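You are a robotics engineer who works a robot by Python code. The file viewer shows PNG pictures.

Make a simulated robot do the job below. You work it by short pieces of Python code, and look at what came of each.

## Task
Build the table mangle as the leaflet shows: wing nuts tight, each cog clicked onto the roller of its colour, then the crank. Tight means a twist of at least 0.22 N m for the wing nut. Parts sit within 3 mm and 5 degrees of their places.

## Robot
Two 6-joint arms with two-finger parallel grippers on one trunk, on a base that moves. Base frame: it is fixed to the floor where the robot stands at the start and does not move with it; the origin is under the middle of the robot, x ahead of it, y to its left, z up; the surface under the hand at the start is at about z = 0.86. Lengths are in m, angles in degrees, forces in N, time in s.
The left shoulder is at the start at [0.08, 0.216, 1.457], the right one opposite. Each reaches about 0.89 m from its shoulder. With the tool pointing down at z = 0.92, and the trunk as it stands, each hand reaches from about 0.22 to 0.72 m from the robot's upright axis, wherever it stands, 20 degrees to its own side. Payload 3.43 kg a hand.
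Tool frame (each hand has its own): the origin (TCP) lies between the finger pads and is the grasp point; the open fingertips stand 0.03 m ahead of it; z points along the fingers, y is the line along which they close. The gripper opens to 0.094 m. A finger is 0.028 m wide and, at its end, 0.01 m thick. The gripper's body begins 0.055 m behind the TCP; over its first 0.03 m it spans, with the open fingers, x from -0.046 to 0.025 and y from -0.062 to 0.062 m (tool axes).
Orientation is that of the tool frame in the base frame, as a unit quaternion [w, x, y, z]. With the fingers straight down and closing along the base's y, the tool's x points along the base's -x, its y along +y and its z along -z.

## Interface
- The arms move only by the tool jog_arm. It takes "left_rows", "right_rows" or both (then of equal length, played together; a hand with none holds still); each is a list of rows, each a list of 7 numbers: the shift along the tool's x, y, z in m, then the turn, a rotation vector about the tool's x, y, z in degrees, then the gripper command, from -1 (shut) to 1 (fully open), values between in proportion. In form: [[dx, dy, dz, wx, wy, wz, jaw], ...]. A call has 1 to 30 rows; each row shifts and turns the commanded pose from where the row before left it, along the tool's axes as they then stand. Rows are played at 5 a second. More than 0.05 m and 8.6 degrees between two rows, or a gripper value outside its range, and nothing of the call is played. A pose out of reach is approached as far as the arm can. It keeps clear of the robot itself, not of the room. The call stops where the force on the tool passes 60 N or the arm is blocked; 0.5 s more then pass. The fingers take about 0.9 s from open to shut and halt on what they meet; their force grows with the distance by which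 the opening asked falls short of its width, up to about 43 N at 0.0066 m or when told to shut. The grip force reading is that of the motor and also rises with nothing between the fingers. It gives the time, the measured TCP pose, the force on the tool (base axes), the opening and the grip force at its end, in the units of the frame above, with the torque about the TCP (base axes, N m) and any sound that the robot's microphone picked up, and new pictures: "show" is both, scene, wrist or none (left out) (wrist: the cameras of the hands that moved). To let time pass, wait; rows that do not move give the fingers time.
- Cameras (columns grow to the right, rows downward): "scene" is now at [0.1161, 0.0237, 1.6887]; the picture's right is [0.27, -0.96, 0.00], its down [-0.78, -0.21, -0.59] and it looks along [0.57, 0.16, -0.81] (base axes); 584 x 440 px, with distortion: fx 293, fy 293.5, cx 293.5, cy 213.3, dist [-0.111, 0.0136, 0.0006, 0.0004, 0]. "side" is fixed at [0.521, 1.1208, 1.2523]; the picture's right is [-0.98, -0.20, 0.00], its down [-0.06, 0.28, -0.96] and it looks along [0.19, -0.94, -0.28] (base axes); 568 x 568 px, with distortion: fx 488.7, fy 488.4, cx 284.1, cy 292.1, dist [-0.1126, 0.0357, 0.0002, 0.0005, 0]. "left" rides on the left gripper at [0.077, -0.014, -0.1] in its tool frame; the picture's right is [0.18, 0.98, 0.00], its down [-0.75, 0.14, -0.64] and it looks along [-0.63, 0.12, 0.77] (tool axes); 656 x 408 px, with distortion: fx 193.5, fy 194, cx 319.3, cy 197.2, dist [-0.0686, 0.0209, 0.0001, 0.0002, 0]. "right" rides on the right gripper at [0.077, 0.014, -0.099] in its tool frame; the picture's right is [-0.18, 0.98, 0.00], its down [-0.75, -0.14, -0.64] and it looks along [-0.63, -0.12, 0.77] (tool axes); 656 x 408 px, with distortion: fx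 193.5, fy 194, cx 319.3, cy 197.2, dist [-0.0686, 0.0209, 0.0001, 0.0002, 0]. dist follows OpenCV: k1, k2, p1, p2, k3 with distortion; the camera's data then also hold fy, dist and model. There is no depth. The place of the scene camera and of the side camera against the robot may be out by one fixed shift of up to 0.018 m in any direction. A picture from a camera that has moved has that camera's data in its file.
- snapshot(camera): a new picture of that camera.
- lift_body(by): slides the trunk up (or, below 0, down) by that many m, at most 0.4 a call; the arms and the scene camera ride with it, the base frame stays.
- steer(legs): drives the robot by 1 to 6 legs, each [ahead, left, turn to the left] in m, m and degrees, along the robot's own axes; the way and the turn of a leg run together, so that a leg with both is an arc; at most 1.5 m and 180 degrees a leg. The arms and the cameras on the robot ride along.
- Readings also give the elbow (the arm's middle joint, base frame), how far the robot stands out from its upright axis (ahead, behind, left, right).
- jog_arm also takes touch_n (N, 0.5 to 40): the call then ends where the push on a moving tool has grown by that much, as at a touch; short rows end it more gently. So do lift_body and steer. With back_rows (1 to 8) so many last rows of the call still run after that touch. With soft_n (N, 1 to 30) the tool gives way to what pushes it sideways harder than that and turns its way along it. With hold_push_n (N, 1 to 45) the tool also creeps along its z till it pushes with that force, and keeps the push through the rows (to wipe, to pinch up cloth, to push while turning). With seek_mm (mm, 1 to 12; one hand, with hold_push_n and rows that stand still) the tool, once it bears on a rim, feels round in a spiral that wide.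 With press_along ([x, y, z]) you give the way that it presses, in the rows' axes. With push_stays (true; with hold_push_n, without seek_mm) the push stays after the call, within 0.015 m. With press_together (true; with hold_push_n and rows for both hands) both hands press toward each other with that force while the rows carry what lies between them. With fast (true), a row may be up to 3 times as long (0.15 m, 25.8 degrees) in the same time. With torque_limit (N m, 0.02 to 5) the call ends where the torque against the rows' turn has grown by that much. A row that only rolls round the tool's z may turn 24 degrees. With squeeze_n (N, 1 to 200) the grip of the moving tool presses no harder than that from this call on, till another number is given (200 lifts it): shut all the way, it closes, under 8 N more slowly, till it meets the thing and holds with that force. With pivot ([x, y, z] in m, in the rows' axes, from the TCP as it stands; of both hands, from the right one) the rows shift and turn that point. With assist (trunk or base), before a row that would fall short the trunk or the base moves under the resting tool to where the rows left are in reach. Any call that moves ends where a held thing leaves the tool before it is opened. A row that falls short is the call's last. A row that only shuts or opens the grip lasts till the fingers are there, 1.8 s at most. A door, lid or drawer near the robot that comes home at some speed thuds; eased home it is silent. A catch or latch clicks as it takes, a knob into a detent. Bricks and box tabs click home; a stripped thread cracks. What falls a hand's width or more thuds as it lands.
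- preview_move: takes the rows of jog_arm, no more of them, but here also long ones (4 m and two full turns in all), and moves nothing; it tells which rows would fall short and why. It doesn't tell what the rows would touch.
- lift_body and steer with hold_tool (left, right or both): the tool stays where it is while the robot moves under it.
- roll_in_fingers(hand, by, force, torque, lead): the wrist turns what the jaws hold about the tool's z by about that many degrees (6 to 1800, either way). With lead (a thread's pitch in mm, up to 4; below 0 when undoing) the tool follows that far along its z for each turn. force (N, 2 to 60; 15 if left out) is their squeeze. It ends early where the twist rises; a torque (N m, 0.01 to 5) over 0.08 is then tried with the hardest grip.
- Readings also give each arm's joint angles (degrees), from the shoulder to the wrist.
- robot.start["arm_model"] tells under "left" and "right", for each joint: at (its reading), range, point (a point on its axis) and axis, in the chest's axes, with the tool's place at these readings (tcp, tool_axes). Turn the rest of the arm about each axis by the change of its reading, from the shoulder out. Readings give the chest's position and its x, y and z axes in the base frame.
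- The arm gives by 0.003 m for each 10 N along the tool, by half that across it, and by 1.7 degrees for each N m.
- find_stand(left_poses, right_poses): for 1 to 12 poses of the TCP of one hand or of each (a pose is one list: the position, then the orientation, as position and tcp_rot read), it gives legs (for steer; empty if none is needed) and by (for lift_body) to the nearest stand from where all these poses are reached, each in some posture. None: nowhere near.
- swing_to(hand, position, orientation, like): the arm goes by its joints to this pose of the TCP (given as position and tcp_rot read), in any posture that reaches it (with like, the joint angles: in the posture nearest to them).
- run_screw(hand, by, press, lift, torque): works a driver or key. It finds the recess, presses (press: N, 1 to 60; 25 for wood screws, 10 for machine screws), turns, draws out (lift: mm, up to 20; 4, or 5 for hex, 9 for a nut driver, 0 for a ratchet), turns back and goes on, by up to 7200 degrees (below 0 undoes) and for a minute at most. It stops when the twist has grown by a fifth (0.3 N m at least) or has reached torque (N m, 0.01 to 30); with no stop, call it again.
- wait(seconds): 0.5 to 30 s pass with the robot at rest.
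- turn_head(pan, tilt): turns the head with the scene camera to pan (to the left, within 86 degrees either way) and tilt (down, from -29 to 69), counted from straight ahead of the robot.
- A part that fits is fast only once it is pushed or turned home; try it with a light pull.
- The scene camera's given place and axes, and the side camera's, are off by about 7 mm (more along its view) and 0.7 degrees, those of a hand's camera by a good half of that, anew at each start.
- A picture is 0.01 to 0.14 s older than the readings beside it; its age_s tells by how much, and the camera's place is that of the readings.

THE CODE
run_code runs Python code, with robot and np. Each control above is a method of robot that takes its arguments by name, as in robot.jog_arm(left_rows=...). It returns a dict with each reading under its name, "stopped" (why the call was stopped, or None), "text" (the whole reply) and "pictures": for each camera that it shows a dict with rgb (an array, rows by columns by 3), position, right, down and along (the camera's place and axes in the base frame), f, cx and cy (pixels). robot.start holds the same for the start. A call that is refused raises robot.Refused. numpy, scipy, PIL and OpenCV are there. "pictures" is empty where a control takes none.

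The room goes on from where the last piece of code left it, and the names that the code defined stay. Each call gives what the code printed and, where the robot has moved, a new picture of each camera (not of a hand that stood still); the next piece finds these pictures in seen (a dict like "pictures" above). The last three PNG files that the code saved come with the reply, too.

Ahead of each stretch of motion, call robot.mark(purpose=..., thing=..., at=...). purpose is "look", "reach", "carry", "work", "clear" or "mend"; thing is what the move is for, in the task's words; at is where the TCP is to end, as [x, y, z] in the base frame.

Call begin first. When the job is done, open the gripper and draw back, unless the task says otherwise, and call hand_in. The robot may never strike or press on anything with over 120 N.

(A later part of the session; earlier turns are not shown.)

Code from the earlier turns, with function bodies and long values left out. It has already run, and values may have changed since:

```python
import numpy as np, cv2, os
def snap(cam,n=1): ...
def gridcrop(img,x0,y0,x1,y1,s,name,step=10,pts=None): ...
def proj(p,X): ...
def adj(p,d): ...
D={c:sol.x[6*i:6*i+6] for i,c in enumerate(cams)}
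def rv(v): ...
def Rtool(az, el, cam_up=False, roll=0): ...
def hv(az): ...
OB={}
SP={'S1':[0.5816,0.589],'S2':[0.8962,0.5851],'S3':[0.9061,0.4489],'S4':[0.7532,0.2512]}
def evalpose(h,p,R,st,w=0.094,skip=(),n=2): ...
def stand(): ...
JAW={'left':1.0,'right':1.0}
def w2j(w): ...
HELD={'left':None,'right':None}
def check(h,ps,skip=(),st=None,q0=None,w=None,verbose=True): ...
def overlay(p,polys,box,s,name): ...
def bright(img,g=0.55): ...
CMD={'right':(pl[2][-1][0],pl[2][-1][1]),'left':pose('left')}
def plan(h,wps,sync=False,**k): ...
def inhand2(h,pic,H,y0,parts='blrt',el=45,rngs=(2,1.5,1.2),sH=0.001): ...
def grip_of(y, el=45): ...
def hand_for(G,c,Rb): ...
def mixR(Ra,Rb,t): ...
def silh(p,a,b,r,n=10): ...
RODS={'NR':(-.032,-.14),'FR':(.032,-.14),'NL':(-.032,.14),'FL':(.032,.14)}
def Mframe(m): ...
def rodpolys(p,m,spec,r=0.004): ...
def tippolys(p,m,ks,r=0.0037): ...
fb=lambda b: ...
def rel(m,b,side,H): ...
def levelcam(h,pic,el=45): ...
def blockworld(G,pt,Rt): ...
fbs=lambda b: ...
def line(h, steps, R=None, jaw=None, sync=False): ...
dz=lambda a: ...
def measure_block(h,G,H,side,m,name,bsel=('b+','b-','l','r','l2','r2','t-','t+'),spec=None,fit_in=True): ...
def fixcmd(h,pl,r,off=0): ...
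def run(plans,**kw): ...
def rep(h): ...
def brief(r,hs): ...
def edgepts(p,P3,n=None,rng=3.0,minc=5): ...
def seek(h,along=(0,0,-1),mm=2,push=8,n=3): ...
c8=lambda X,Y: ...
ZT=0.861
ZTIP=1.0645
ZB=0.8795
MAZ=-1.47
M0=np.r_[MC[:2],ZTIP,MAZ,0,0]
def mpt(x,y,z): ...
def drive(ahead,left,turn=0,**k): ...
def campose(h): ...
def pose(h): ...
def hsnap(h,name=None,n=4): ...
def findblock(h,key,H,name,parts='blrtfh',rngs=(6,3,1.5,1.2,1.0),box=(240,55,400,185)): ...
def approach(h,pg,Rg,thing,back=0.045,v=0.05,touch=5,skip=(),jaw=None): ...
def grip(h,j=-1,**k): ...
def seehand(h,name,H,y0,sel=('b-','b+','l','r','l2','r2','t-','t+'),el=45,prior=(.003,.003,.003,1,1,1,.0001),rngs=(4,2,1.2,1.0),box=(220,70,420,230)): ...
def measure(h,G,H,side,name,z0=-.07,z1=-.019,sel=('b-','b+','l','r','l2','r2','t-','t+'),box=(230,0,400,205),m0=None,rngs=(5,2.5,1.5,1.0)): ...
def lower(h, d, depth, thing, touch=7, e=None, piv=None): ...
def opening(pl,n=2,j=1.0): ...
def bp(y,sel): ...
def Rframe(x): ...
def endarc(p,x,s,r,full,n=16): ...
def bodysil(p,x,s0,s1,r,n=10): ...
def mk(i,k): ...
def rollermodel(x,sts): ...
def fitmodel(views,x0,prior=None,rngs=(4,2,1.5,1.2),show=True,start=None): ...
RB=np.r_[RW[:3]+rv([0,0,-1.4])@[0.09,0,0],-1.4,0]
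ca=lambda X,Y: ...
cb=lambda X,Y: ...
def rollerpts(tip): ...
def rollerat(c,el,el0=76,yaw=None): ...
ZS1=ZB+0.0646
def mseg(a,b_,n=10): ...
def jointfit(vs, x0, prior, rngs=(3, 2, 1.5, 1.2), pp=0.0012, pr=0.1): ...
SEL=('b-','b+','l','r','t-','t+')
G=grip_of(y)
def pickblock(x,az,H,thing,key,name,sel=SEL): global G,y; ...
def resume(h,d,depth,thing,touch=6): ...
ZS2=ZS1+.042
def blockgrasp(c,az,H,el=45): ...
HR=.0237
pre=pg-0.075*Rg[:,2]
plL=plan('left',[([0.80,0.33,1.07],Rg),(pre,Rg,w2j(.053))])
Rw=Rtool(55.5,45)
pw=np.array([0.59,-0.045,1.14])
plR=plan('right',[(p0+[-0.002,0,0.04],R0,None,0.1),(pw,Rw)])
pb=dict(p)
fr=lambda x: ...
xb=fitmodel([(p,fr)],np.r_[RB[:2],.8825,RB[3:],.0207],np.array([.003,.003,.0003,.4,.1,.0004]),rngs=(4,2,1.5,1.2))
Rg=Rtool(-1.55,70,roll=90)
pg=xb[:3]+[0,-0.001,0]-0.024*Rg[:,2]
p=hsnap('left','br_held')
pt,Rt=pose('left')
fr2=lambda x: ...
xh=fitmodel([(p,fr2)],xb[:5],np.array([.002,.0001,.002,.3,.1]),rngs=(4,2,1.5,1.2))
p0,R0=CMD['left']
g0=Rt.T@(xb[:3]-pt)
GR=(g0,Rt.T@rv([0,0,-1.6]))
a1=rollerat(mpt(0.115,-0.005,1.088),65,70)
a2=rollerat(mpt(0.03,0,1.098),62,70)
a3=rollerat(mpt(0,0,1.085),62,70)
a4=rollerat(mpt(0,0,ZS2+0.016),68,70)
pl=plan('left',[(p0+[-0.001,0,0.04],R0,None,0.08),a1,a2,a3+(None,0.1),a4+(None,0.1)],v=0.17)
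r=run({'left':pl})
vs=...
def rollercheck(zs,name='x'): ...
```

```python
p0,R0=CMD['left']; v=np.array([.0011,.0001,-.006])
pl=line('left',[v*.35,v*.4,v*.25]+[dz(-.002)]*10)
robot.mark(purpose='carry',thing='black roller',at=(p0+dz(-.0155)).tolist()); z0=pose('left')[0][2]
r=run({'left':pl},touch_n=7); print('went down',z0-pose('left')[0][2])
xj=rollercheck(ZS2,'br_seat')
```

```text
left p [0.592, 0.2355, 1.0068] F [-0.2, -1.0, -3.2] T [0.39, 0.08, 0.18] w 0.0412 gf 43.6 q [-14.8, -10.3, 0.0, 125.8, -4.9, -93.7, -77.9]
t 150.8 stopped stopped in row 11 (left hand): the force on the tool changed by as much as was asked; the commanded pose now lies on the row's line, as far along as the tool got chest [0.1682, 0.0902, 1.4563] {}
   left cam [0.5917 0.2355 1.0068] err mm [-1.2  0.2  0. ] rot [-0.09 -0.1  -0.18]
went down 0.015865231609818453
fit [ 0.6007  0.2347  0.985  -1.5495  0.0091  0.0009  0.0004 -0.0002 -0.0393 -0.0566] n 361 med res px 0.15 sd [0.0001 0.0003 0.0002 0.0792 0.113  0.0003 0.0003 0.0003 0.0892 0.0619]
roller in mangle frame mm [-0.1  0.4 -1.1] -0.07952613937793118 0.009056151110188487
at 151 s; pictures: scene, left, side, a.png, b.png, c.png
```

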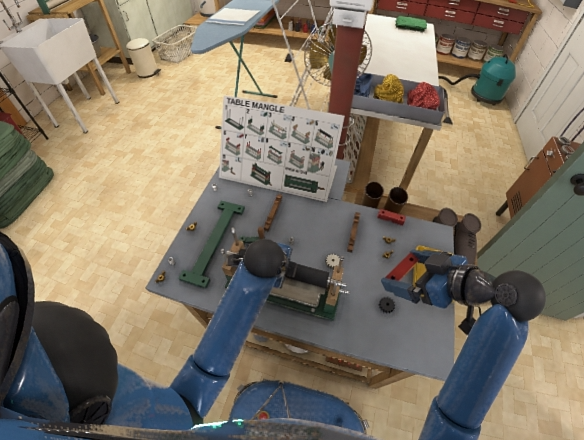

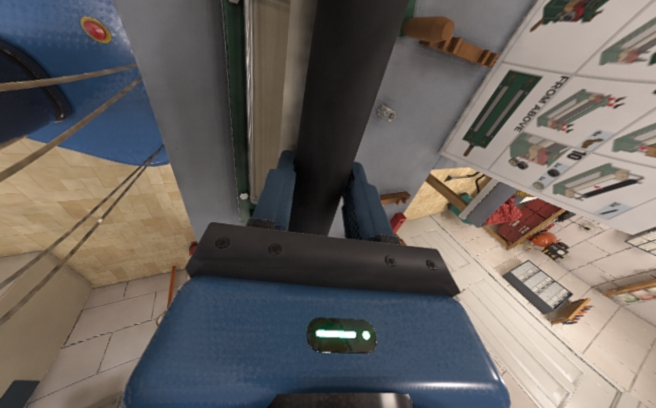

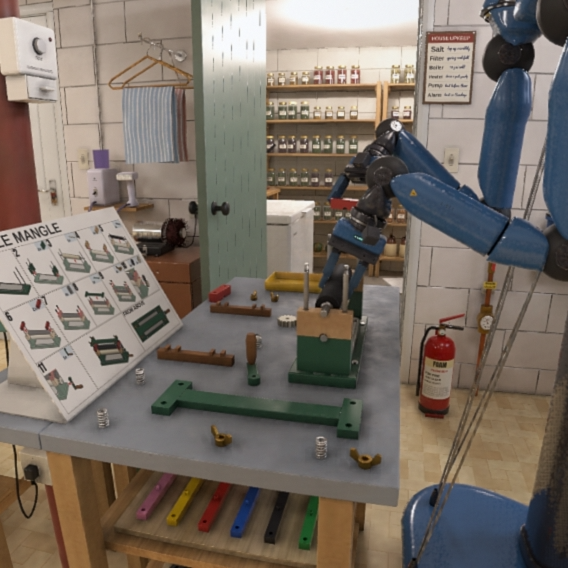

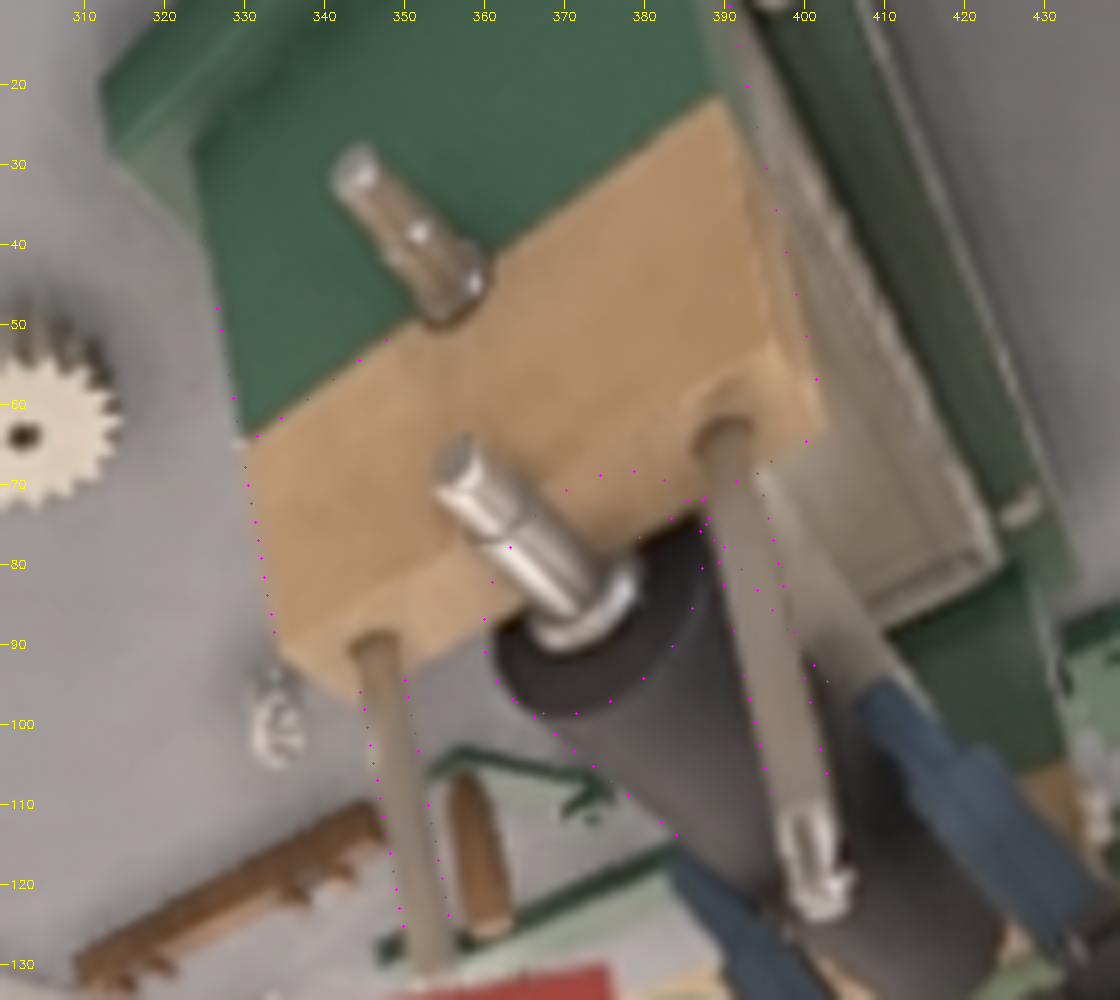

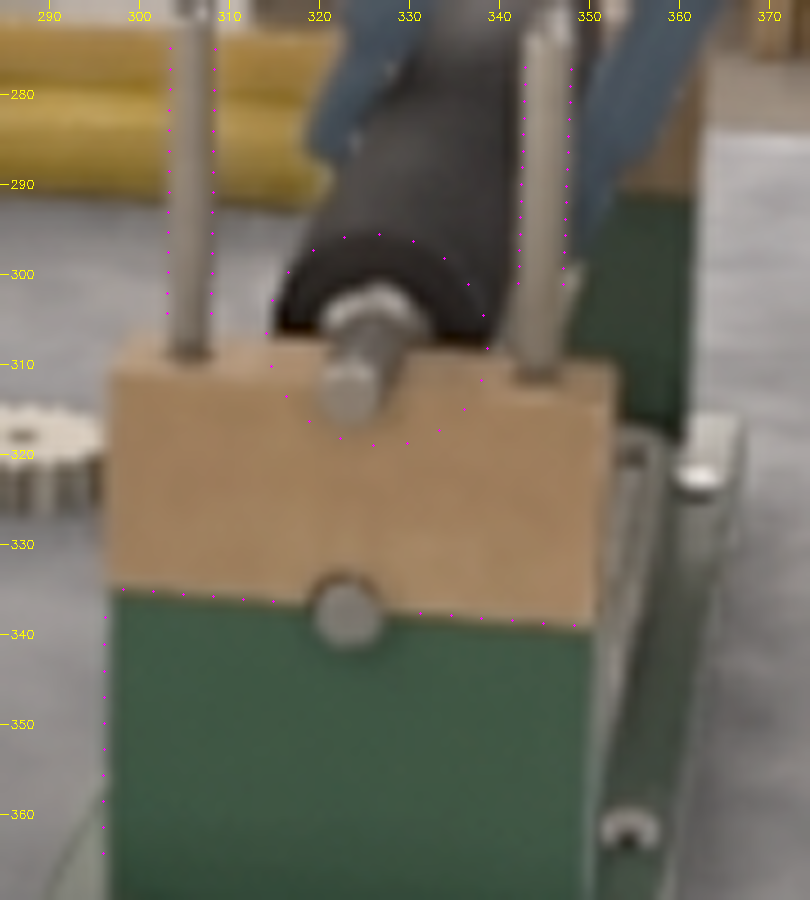

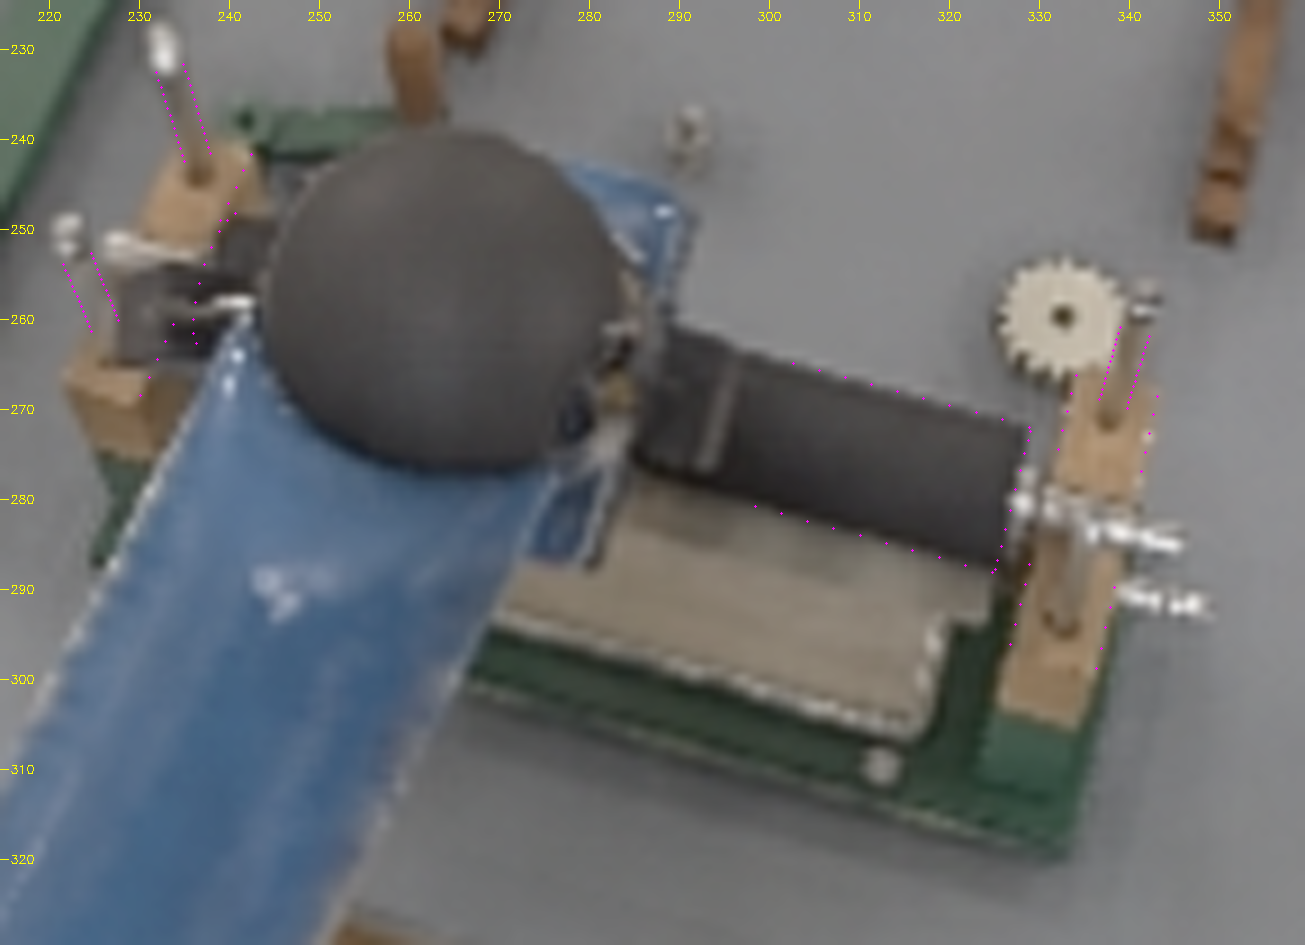

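```python
import inspect
import linecache
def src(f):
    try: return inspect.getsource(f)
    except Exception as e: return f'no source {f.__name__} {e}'
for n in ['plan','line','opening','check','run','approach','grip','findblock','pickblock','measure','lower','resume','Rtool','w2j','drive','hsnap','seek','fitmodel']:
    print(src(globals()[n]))
sc=snap('scene',3); sd=snap('side',3)
from PIL import Image
Image.fromarray(np.clip(sc['rgb'],0,255).astype(np.uint8)).resize((1168,880),Image.LANCZOS).save('sc.png')
Image.fromarray(np.clip(sd['rgb'],0,255).astype(np.uint8)).resize((1136,1136),Image.LANCZOS).save('sd.png')
```

```text
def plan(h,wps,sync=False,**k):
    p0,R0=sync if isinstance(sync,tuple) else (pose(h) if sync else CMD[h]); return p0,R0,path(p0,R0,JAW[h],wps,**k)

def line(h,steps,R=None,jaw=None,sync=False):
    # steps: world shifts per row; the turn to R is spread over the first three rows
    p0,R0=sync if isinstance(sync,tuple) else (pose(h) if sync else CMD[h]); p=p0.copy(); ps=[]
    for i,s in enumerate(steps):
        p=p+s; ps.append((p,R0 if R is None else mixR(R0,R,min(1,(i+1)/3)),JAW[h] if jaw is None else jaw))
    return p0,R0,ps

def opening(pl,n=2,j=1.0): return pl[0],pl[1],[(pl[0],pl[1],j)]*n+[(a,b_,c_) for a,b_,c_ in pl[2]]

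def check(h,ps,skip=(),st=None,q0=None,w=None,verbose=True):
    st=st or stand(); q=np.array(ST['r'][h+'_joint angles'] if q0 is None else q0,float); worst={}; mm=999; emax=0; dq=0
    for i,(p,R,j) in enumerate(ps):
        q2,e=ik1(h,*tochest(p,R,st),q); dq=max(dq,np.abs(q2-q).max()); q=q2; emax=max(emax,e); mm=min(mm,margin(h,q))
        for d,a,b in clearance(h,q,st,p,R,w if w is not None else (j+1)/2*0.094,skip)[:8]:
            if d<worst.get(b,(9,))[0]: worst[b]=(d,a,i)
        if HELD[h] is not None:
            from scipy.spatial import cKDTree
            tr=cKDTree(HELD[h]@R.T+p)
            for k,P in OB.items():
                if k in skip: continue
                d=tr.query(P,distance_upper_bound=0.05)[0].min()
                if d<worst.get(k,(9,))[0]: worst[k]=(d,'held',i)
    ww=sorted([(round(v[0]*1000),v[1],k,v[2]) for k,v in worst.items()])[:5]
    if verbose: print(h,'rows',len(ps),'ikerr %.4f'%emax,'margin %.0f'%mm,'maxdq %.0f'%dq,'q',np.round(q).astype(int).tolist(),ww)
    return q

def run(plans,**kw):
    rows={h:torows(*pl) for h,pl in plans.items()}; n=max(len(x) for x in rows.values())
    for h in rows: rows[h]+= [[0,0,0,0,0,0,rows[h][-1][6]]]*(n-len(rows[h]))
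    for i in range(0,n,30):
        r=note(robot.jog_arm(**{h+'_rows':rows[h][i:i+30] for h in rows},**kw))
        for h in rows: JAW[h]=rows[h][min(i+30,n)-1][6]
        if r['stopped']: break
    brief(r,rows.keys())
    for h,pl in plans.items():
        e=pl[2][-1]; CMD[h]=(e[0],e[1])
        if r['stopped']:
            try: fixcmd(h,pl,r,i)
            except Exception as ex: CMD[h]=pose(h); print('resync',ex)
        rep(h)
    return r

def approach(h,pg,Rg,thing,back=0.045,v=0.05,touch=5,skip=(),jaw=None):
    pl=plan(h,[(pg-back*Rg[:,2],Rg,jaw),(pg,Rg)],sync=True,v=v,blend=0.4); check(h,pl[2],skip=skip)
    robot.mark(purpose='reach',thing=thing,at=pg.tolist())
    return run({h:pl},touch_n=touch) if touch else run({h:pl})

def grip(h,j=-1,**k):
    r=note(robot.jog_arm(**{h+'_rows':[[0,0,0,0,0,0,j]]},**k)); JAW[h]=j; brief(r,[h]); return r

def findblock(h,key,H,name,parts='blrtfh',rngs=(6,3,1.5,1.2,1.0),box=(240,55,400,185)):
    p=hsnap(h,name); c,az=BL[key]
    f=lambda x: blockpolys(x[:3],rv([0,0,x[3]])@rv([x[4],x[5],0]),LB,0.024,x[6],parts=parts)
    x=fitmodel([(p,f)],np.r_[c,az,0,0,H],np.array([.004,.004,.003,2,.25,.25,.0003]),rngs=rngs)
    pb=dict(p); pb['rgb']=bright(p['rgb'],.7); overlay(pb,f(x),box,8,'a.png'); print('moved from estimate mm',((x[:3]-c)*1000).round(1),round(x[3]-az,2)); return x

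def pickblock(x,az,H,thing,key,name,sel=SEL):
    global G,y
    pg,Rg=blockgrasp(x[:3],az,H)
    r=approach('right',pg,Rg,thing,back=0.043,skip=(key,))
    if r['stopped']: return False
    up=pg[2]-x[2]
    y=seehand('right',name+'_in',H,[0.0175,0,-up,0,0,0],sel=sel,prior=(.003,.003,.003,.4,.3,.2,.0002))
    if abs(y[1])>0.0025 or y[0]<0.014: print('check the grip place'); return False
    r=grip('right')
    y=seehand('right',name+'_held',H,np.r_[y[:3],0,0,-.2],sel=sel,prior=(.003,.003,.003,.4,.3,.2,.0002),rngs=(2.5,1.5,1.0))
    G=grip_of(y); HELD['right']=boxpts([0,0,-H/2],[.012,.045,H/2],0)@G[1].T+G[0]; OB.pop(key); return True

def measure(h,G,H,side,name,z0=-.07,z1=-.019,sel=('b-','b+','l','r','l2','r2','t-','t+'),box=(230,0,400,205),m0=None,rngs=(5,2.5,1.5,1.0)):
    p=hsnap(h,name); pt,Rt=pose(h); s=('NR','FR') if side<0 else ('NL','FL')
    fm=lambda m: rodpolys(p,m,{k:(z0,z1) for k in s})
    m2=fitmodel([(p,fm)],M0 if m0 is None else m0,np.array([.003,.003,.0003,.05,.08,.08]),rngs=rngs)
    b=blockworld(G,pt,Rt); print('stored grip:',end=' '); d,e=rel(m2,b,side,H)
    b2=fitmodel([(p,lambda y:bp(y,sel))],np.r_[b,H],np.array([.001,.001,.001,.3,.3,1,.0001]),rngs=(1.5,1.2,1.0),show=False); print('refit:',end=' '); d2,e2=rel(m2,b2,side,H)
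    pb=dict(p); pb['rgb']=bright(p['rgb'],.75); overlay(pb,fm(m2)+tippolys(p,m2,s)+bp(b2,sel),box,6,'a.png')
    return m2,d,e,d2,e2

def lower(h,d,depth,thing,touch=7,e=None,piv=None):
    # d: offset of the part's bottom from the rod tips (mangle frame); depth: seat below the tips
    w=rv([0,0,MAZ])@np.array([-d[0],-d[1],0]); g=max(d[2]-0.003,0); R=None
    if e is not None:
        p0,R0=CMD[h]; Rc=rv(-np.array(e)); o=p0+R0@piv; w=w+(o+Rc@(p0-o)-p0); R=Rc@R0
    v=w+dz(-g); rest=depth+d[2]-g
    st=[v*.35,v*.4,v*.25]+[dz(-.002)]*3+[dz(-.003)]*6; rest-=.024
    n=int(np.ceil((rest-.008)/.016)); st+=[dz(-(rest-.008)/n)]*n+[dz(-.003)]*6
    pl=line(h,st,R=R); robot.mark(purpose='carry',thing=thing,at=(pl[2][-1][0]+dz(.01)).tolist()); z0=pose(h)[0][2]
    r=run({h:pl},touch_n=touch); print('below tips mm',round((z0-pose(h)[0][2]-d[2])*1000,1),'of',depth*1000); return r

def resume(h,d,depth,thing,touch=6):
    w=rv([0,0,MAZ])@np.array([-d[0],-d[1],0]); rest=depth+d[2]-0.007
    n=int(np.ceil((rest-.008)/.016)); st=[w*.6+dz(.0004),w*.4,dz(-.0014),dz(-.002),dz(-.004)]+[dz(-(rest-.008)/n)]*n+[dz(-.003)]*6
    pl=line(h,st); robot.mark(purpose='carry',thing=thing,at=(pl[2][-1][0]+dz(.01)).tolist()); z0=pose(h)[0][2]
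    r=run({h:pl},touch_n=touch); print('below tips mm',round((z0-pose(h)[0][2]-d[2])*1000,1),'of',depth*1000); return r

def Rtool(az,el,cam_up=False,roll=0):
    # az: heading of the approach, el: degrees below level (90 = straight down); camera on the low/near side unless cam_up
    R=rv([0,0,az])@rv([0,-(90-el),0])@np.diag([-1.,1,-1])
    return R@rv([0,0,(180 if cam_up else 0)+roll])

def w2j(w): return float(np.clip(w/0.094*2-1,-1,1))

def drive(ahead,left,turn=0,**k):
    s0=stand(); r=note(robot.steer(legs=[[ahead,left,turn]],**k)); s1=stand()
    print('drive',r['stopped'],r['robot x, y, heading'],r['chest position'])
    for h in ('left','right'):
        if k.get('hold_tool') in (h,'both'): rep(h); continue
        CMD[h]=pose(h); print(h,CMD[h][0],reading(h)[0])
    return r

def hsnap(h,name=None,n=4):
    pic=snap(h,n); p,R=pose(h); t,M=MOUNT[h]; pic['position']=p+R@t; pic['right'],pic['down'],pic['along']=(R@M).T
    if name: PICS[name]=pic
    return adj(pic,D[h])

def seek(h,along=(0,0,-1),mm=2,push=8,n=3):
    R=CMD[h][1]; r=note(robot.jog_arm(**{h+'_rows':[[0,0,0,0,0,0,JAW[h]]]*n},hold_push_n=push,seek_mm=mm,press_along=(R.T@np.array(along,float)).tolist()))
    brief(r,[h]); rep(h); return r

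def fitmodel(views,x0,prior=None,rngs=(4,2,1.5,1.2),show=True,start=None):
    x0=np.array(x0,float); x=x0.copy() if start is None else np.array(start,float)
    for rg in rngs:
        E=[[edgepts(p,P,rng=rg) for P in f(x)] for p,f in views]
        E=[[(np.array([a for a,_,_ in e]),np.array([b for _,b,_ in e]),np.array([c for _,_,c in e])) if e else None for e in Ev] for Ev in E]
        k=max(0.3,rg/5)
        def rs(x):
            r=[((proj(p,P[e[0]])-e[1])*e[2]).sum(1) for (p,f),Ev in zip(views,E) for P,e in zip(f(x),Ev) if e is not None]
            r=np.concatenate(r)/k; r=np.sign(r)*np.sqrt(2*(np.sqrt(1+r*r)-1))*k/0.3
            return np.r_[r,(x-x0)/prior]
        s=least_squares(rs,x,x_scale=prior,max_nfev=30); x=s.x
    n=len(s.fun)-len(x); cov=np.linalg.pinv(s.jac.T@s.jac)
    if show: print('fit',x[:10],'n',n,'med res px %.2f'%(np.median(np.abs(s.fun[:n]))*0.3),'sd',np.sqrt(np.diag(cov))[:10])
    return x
at 151 s; pictures: sc.png, sd.png
```

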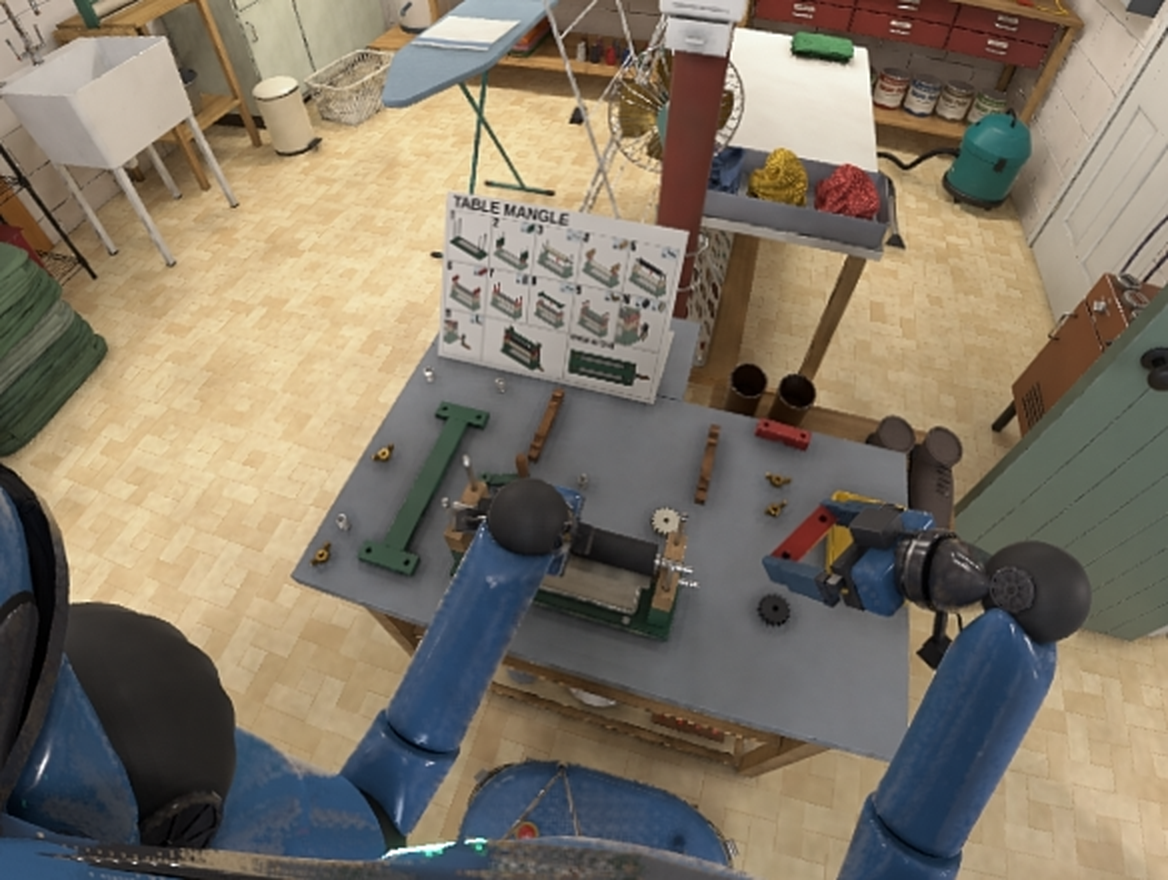

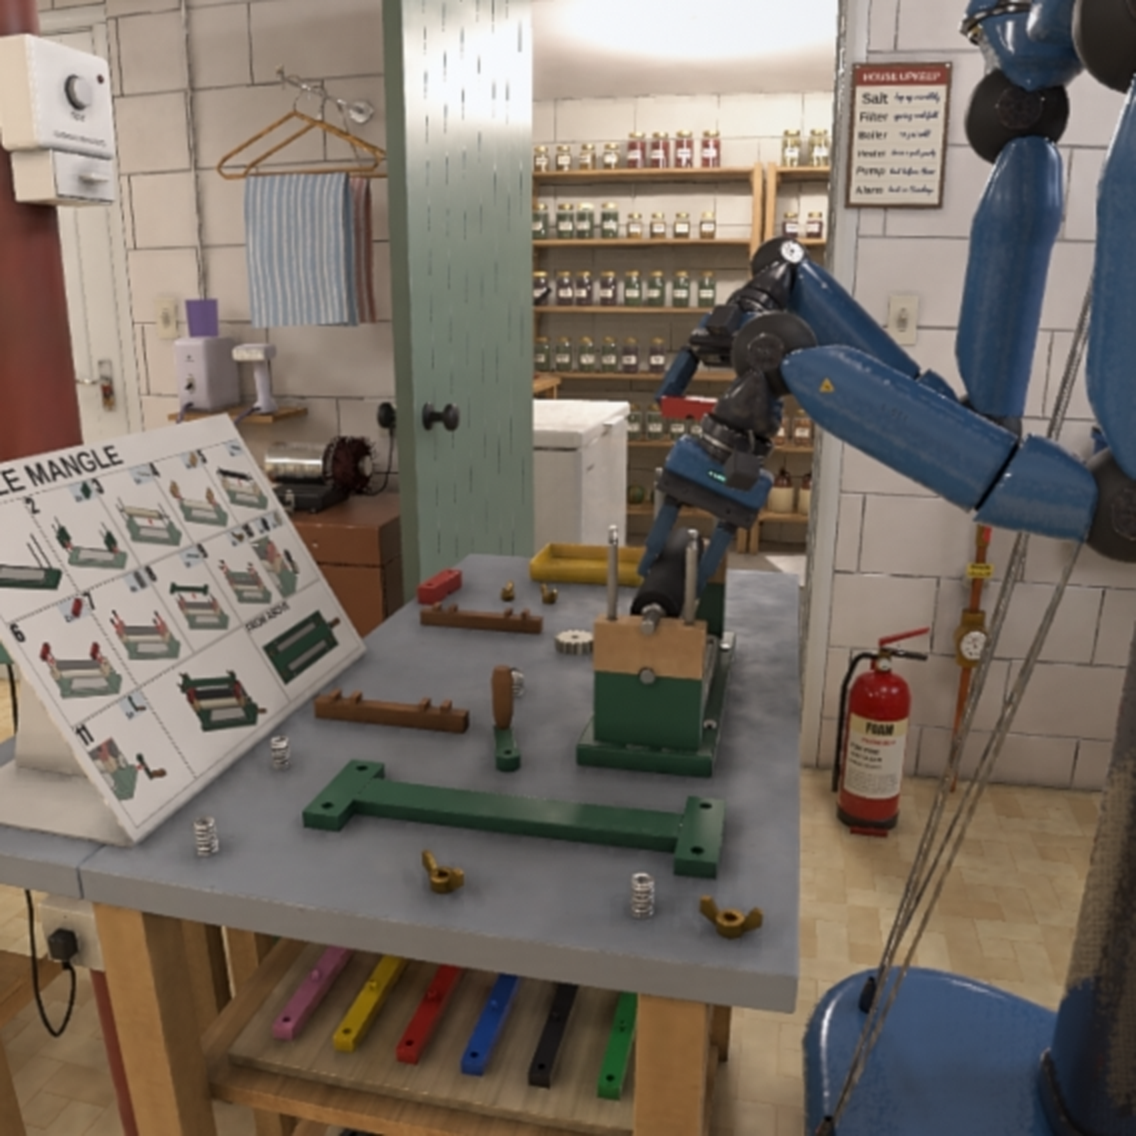

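```python
print(robot.start['arm_model']['left']['range'])
RODW={k:mpt(*RODS[k],ZTIP) for k in RODS}
OB['BROLL']=rollerpts(-.167)@rv([0,0,MAZ]).T+mpt(0,0,ZS2)
st0=stand(); print(st0)
def scan(h,c,st,els=(45,57),cam=True,azs=range(-150,181,30),w=0.03,skip=(),up=0.036):
    for el in els:
        out=[]
        for az in azs:
            R=Rtool(az,el,cam_up=cam); p=np.array(c)+dz(up)-0.01*hv(az)
            e=evalpose(h,p,R,st,w=w,skip=skip,n=1)
            if e!='unreach' and e[1]>3: out.append(f'az{az}: q5-7 {e[0][4:]} m{e[1]} c{e[2][0]}')
        print(' el',el,out)
for nm,h,st in [('S1','left',st0),('S4','right',st0),('S2','left',(0.26-.08+st0[0]-0.169,0.3+st0[1]-0.09,0,1.456)),('S3','left',(0.18+st0[0]-0.169,0.3+st0[1]-0.09,0,1.456))]:
    print(nm,h,st); scan(h,np.r_[SP[nm],ZT],st,skip=(nm,'table'))
st1=(0.18+st0[0]-0.169,0.3+st0[1]-0.09,0,1.456)
for h,st in [('left',st0),('right',st0),('left',st1),('right',st1)]:
    for k in RODW:
        print(k,h,np.round(st,2)); scan(h,RODW[k]+dz(.008),st,els=(57,),skip=('rod'+k,))
```

```text
[[-107.0, 107.0], [-66.0, 124.0], [0.0, 0.0], [2.0, 147.0], [-164.0, 164.0], [-115.0, 115.0], [-172.0, 172.0]]
(0.1682, 0.0902, -0.0, 1.4563)
S1 left (0.1682, 0.0902, -0.0, 1.4563)
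 el 45 ["az-60: q5-7 [39, -101, 61] m14 c(7, 'f+b', 'L1')", "az-30: q5-7 [45, -87, 86] m28 c(15, 'f+b', 'L1')", "az0: q5-7 [41, -66, 112] m49 c(18, 'f-b', 'L1')", "az30: q5-7 [16, -45, 157] m15 c(9, 'f-b', 'L1')", "az60: q5-7 [-27, -50, -140] m32 c(8, 'f-b', 'L1')", "az90: q5-7 [-44, -73, -103] m42 c(-1, 'fore', 'rodNL')", "az120: q5-7 [-44, -92, -78] m23 c(-8, 'fore', 'rodNL')", "az150: q5-7 [-36, -102, -53] m13 c(17, 'f-', 'L1')"]
 el 57 ["az-150: q5-7 [-4, -102, -8] m13 c(11, 'f+', 'L1')", "az-120: q5-7 [9, -103, 15] m12 c(10, 'f+', 'L1')", "az-90: q5-7 [21, -105, 40] m10 c(13, 'f+', 'L1')", "az-60: q5-7 [30, -100, 66] m15 c(9, 'f+b', 'L1')", "az-30: q5-7 [33, -88, 93] m27 c(16, 'f+b', 'L1')", "az0: q5-7 [27, -73, 123] m42 c(19, 'f-b', 'L1')", "az30: q5-7 [9, -61, 164] m8 c(10, 'f-b', 'L1')", "az60: q5-7 [-16, -63, -150] m22 c(10, 'f-b', 'L1')", "az90: q5-7 [-30, -78, -113] m37 c(13, 'f-', 'L1')", "az120: q5-7 [-33, -92, -85] m23 c(9, 'f-', 'L1')", "az150: q5-7 [-28, -102, -58] m13 c(18, 'f-', 'L1')", "az180: q5-7 [-17, -105, -32] m10 c(21, 'f-', 'bar')"]
S4 right (0.1682, 0.0902, -0.0, 1.4563)
 el 45 ["az0: q5-7 [-44, -49, -111] m41 c(-26, 'wrist', 'BROLL')", "az30: q5-7 [-11, -36, -165] m7 c(-27, 'fore', 'rodNR')", "az60: q5-7 [33, -42, 132] m40 c(-49, 'fore', 'rodFR')"]
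 el 57 ["az0: q5-7 [-28, -55, -124] m39 c(7, 'wrist', 'BROLL')", "az60: q5-7 [19, -52, 143] m29 c(-30, 'fore', 'rodFR')"]
S2 left (0.17919999999999994, 0.3002, 0, 1.456)
 el 45 ["az-30: q5-7 [45, -47, 109] m35 c(30, 'f-', 'leaflet')", "az0: q5-7 [10, -34, 166] m6 c(32, 'box', 'bar')", "az30: q5-7 [-34, -41, -130] m42 c(30, 'f+', 'leaflet')"]
 el 57 ["az-30: q5-7 [29, -52, 123] m33 c(30, 'f-', 'leaflet')", "az30: q5-7 [-20, -50, -142] m30 c(30, 'f+', 'leaflet')"]
S3 left (0.17919999999999994, 0.3002, 0, 1.456)
 el 45 ["az-30: q5-7 [35, -39, 128] m41 c(22, 'f-', 'leaflet')", "az0: q5-7 [-10, -33, -166] m6 c(30, 'f+', 'leaflet')", "az30: q5-7 [-47, -44, -107] m29 c(-9, 'fore', 'rodFL')"]
 el 57 ["az-30: q5-7 [21, -48, 140] m32 c(21, 'f-', 'leaflet')", "az30: q5-7 [-30, -49, -121] m25 c(21, 'f+', 'leaflet')"]
NR left [ 0.17  0.09 -0.    1.46]
 el 57 ["az-60: q5-7 [20, -105, 152] m10 c(39, 'f-', 'rodFR')", "az0: q5-7 [-25, -107, -146] m8 c(51, 'f+', 'rodFR')"]
FR left [ 0.17  0.09 -0.    1.46]
 el 57 ["az-60: q5-7 [22, -104, 149] m11 c(38, 'f+', 'rodNR')", "az0: q5-7 [-21, -104, -151] m11 c(53, 'f-b', 'rodNR')"]
NL left [ 0.17  0.09 -0.    1.46]
 el 57 []
FL left [ 0.17  0.09 -0.    1.46]
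 el 57 ["az-30: q5-7 [28, -109, 140] m6 c(46, 'f+b', 'rodNL')", "az30: q5-7 [-15, -102, -159] m12 c(45, 'f-b', 'rodNL')"]
NR right [ 0.17  0.09 -0.    1.46]
 el 57 ["az0: q5-7 [-25, -107, -145] m8 c(51, 'f+', 'rodFR')", "az60: q5-7 [19, -104, 154] m11 c(39, 'f+', 'rodFR')"]
FR right [ 0.17  0.09 -0.    1.46]
 el 57 ["az0: q5-7 [-21, -104, -150] m11 c(53, 'f-b', 'rodNR')", "az60: q5-7 [21, -104, 150] m11 c(37, 'f-', 'rodNR')"]
NL right [ 0.17  0.09 -0.    1.46]
 el 57 ["az-30: q5-7 [-34, -108, -91] m7 c(44, 'f-', 'rodFL')", "az0: q5-7 [-31, -100, -122] m15 c(51, 'f+', 'rodFL')", "az30: q5-7 [-18, -92, -152] m20 c(43, 'f+', 'rodFL')", "az90: q5-7 [21, -93, 146] m22 c(36, 'f+', 'rodFL')", "az120: q5-7 [32, -101, 116] m14 c(38, 'f+', 'rodFL')", "az150: q5-7 [34, -109, 85] m6 c(46, 'f+b', 'rodFL')"]
FL right [ 0.17  0.09 -0.    1.46]
 el 57 ["az-30: q5-7 [-34, -100, -93] m15 c(46, 'f+b', 'rodNL')", "az0: q5-7 [-29, -94, -125] m21 c(53, 'f-b', 'rodNL')", "az30: q5-7 [-14, -87, -156] m16 c(45, 'f-b', 'rodNL')", "az90: q5-7 [23, -90, 139] m25 c(36, 'f-', 'rodNL')", "az120: q5-7 [33, -98, 108] m17 c(39, 'f-', 'rodNL')"]
NR left [0.18 0.3  0.   1.46]
 el 57 ["az-120: q5-7 [35, -110, 116] m5 c(37, 'f-', 'rodFR')", "az-90: q5-7 [23, -101, 144] m14 c(36, 'f-', 'rodFR')", "az-30: q5-7 [-16, -98, -156] m16 c(44, 'f-', 'rodFR')", "az0: q5-7 [-31, -106, -127] m9 c(51, 'f+', 'rodFR')"]
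FR left [0.18 0.3  0.   1.46]
 el 57 ["az-120: q5-7 [35, -108, 110] m7 c(39, 'f+', 'rodNR')", "az-90: q5-7 [25, -99, 138] m16 c(36, 'f+', 'rodNR')", "az-60: q5-7 [8, -93, 168] m4 c(38, 'f+', 'rodNR')", "az-30: q5-7 [-13, -94, -161] m11 c(46, 'f+b', 'rodNR')", "az0: q5-7 [-29, -101, -131] m14 c(53, 'f-b', 'rodNR')", "az30: q5-7 [-35, -110, -102] m5 c(45, 'f-b', 'rodNR')"]
NL left [0.18 0.3  0.   1.46]
 el 57 ["az-60: q5-7 [27, -109, 142] m6 c(39, 'f-', 'rodFL')", "az0: q5-7 [-19, -104, -153] m5 c(51, 'f+', 'rodFL')"]
FL left [0.18 0.3  0.   1.46]
 el 57 ["az-60: q5-7 [27, -108, 141] m7 c(38, 'f+', 'rodNL')", "az0: q5-7 [-16, -102, -158] m13 c(53, 'f-b', 'rodNL')"]
NR right [0.18 0.3  0.   1.46]
 el 57 []
FR right [0.18 0.3  0.   1.46]
 el 57 ["az-30: q5-7 [-24, -107, -147] m8 c(46, 'f+b', 'rodNR')", "az30: q5-7 [22, -106, 150] m9 c(45, 'f-b', 'rodNR')"]
NL right [0.18 0.3  0.   1.46]
 el 57 ["az0: q5-7 [-29, -109, -138] m6 c(51, 'f+', 'rodFL')", "az30: q5-7 [-10, -100, -167] m5 c(43, 'f+', 'rodFL')", "az60: q5-7 [13, -101, 162] m10 c(39, 'f+', 'rodFL')", "az90: q5-7 [31, -110, 134] m5 c(36, 'f+', 'rodFL')"]
FL right [0.18 0.3  0.   1.46]
 el 57 ["az0: q5-7 [-25, -104, -143] m11 c(53, 'f-b', 'rodNL')", "az60: q5-7 [16, -100, 157] m15 c(37, 'f-', 'rodNL')", "az90: q5-7 [32, -109, 129] m6 c(36, 'f-', 'rodNL')"]
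at 151 s; pictures: none, as the robot has not moved
```

```python
HELD['left']=None
ELS=57
def springgrasp(c,az,el=ELS,zt=ZT):
    R=Rtool(az,el,cam_up=True); e=np.radians(el)
    low=0.030*np.sin(e)+0.014*np.cos(e)            # lowest finger corner below the TCP
    off=0.030*np.cos(e)-0.005*np.sin(e)            # the spring's axis ahead of the TCP
    return np.r_[c[:2],zt+low+0.005]-off*hv(az),R
pgS,RgS=springgrasp(np.array([0.581,0.590]),75); print(pgS)
p0,R0=CMD['left']; j54=w2j(0.054)
preS=pgS-0.03*RgS[:,2]+dz(0.025)
wl=[(p0-0.045*R0[:,2],R0,j54,0.10),([0.578,0.26,1.112],Rtool(8,50,roll=105),j54),([0.58,0.42,1.118],Rtool(42,48,roll=145),w2j(.04)),([0.57,0.53,1.06],Rtool(66,54,roll=172),w2j(.032)),(preS,RgS,w2j(.032),0.12)]
JAW['left']=j54
plL=opening(plan('left',wl),n=2,j=j54)
JAW['left']=-1
check('left',plL[2][4:],skip=())
check('left',plL[2][:4],skip=('BROLL',))
p3,R3=hand_for(G,mpt(0,-.14,ZTIP+0.008+HR),rv([0,0,90+MAZ]))
plR=plan('right',[(p3+[0,-0.025,0.012],R3),(p3,R3,None,0.06)])
check('right',plR[2]); print(p3,len(plL[2]),len(plR[2]))
```

```text
[0.5779 0.5783 0.8988]
left rows 20 ikerr 0.0000 margin 2 maxdq 7 q [27, -4, 0, 105, -24, -79, -132] [(8, 'f-', 'rodNL', 7), (12, 'f-', 'BROLL', 0), (39, 'f+', 'S1', 19), (39, 'f+', 'rodFL', 8), (40, 'f-', 'WROLL', 0)]
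left rows 4 ikerr 0.0000 margin 19 maxdq 2 q [-15, -10, 0, 128, -5, -96, -78] [(12, 'f-', 'WROLL', 0), (52, 'cam', 'rodNL', 0), (80, 'f-', 'base', 0), (90, 'box', 'rodNR', 0)]
right rows 10 ikerr 0.0000 margin 5 maxdq 4 q [-9, 5, 0, 120, 46, -107, -57] [(8, 'held', 'rodFR', 9), (8, 'held', 'rodNR', 9), (141, 'f+', 'BROLL', 1)]
[0.5966 0.076  1.1069] 24 10
at 151 s; pictures: none, as the robot has not moved
```

```python
for el,z,x in [(42,1.125,0.60),(45,1.125,0.615),(40,1.13,0.59)]:
    wl=[(p0-0.045*R0[:,2],R0,j54,0.10),([x,0.262,z],Rtool(8,el+3,roll=105),j54),([x,0.43,z],Rtool(40,el,roll=145),w2j(.04)),([0.575,0.535,1.06],Rtool(66,52,roll=172),w2j(.032)),(preS,RgS,w2j(.032),0.12)]
    JAW['left']=j54
    plL=opening(plan('left',wl),n=2,j=j54)
    JAW['left']=-1
    check('left',plL[2][4:],skip=())
```

```text
left rows 21 ikerr 0.0000 margin 4 maxdq 6 q [27, -4, 0, 105, -24, -79, -132] [(12, 'f-', 'BROLL', 0), (27, 'f-', 'rodNL', 7), (39, 'f+', 'S1', 20), (39, 'f-', 'WROLL', 0), (41, 'f-', 'L1', 20)]
left rows 21 ikerr 0.0000 margin 6 maxdq 6 q [27, -4, 0, 105, -24, -79, -132] [(11, 'f-', 'BROLL', 0), (29, 'f-', 'rodFL', 7), (35, 'f-', 'rodNL', 7), (39, 'f+', 'S1', 20), (39, 'f-', 'WROLL', 0)]
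left rows 21 ikerr 0.0000 margin 2 maxdq 7 q [27, -4, 0, 105, -24, -79, -132] [(12, 'f-', 'BROLL', 0), (26, 'f-', 'rodNL', 8), (39, 'f+', 'S1', 20), (40, 'f-', 'WROLL', 0), (41, 'f-', 'L1', 20)]
at 151 s; pictures: none, as the robot has not moved
```

```python
el,z,x=45,1.125,0.615
wl=[(p0-0.045*R0[:,2],R0,j54,0.10),([x,0.262,z],Rtool(8,el+3,roll=105),j54),([x,0.43,z],Rtool(40,el,roll=145),w2j(.04)),([0.575,0.535,1.06],Rtool(66,52,roll=172),w2j(.032)),(preS,RgS,w2j(.032),0.12)]
JAW['left']=j54
plL=opening(plan('left',wl),n=3,j=j54)
JAW['left']=-1
# the right hand starts late, so that both arrive together
k=len(plL[2])-len(plR[2]); plR2=(plR[0],plR[1],[(plR[0],plR[1],-1.)]*k+plR[2])
robot.mark(purpose='clear',thing='black roller',at=preS.tolist())
r=run({'left':plL,'right':plR2})
m,d,e,d2,e2=measure('right',G,HR,-1,'rN_over',z0=-.065,sel=SEL+('h-','h+'))
pS=hsnap('left','S1_pre'); gridcrop(bright(pS['rgb'],.8),250,40,400,200,6,'b.png',pts=proj(pS,[[0.581,0.590,ZT+.024]]))
```

```text
left p [0.5738, 0.5614, 0.9494] F [0.3, -1.4, 0.8] T [0.0, -0.05, -0.01] w 0.0323 gf 0.0 q [26.4, -4.0, 0.0, 105.6, -24.5, -79.3, -131.8]
right p [0.5951, 0.0771, 1.1056] F [0.3, 1.2, -0.9] T [-0.04, 0.01, 0.0] w 0.0891 gf 43.0 q [-9.4, 4.8, 0.0, 120.6, 46.4, -107.7, -56.7]
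t 156.8 stopped None chest [0.1695, 0.0902, 1.4557] {}
   left cam [0.5736 0.5617 0.9488] err mm [ 0.  -0.8 -0.2] rot [ 0.05 -0.01 -0.18]
   right cam [0.5958 0.0767 1.106 ] err mm [-0.8  0.7 -0.9] rot [-0.    0.33 -0.02]
fit [ 0.601   0.2351  1.0645 -1.4691  0.0058 -0.0116] n 55 med res px 0.20 sd [0.0001 0.0002 0.0003 0.0499 0.0794 0.071 ]
stored grip: block bottom - rod tips (mangle frame) mm [-1.2  -0.08  7.11] rot [-0.02  0.35 -0.03]
refit: block bottom - rod tips (mangle frame) mm [-1.18 -0.23  7.15] rot [-0.1   0.45  0.05]
at 157 s; pictures: scene, right, left, side, a.png, b.png
```

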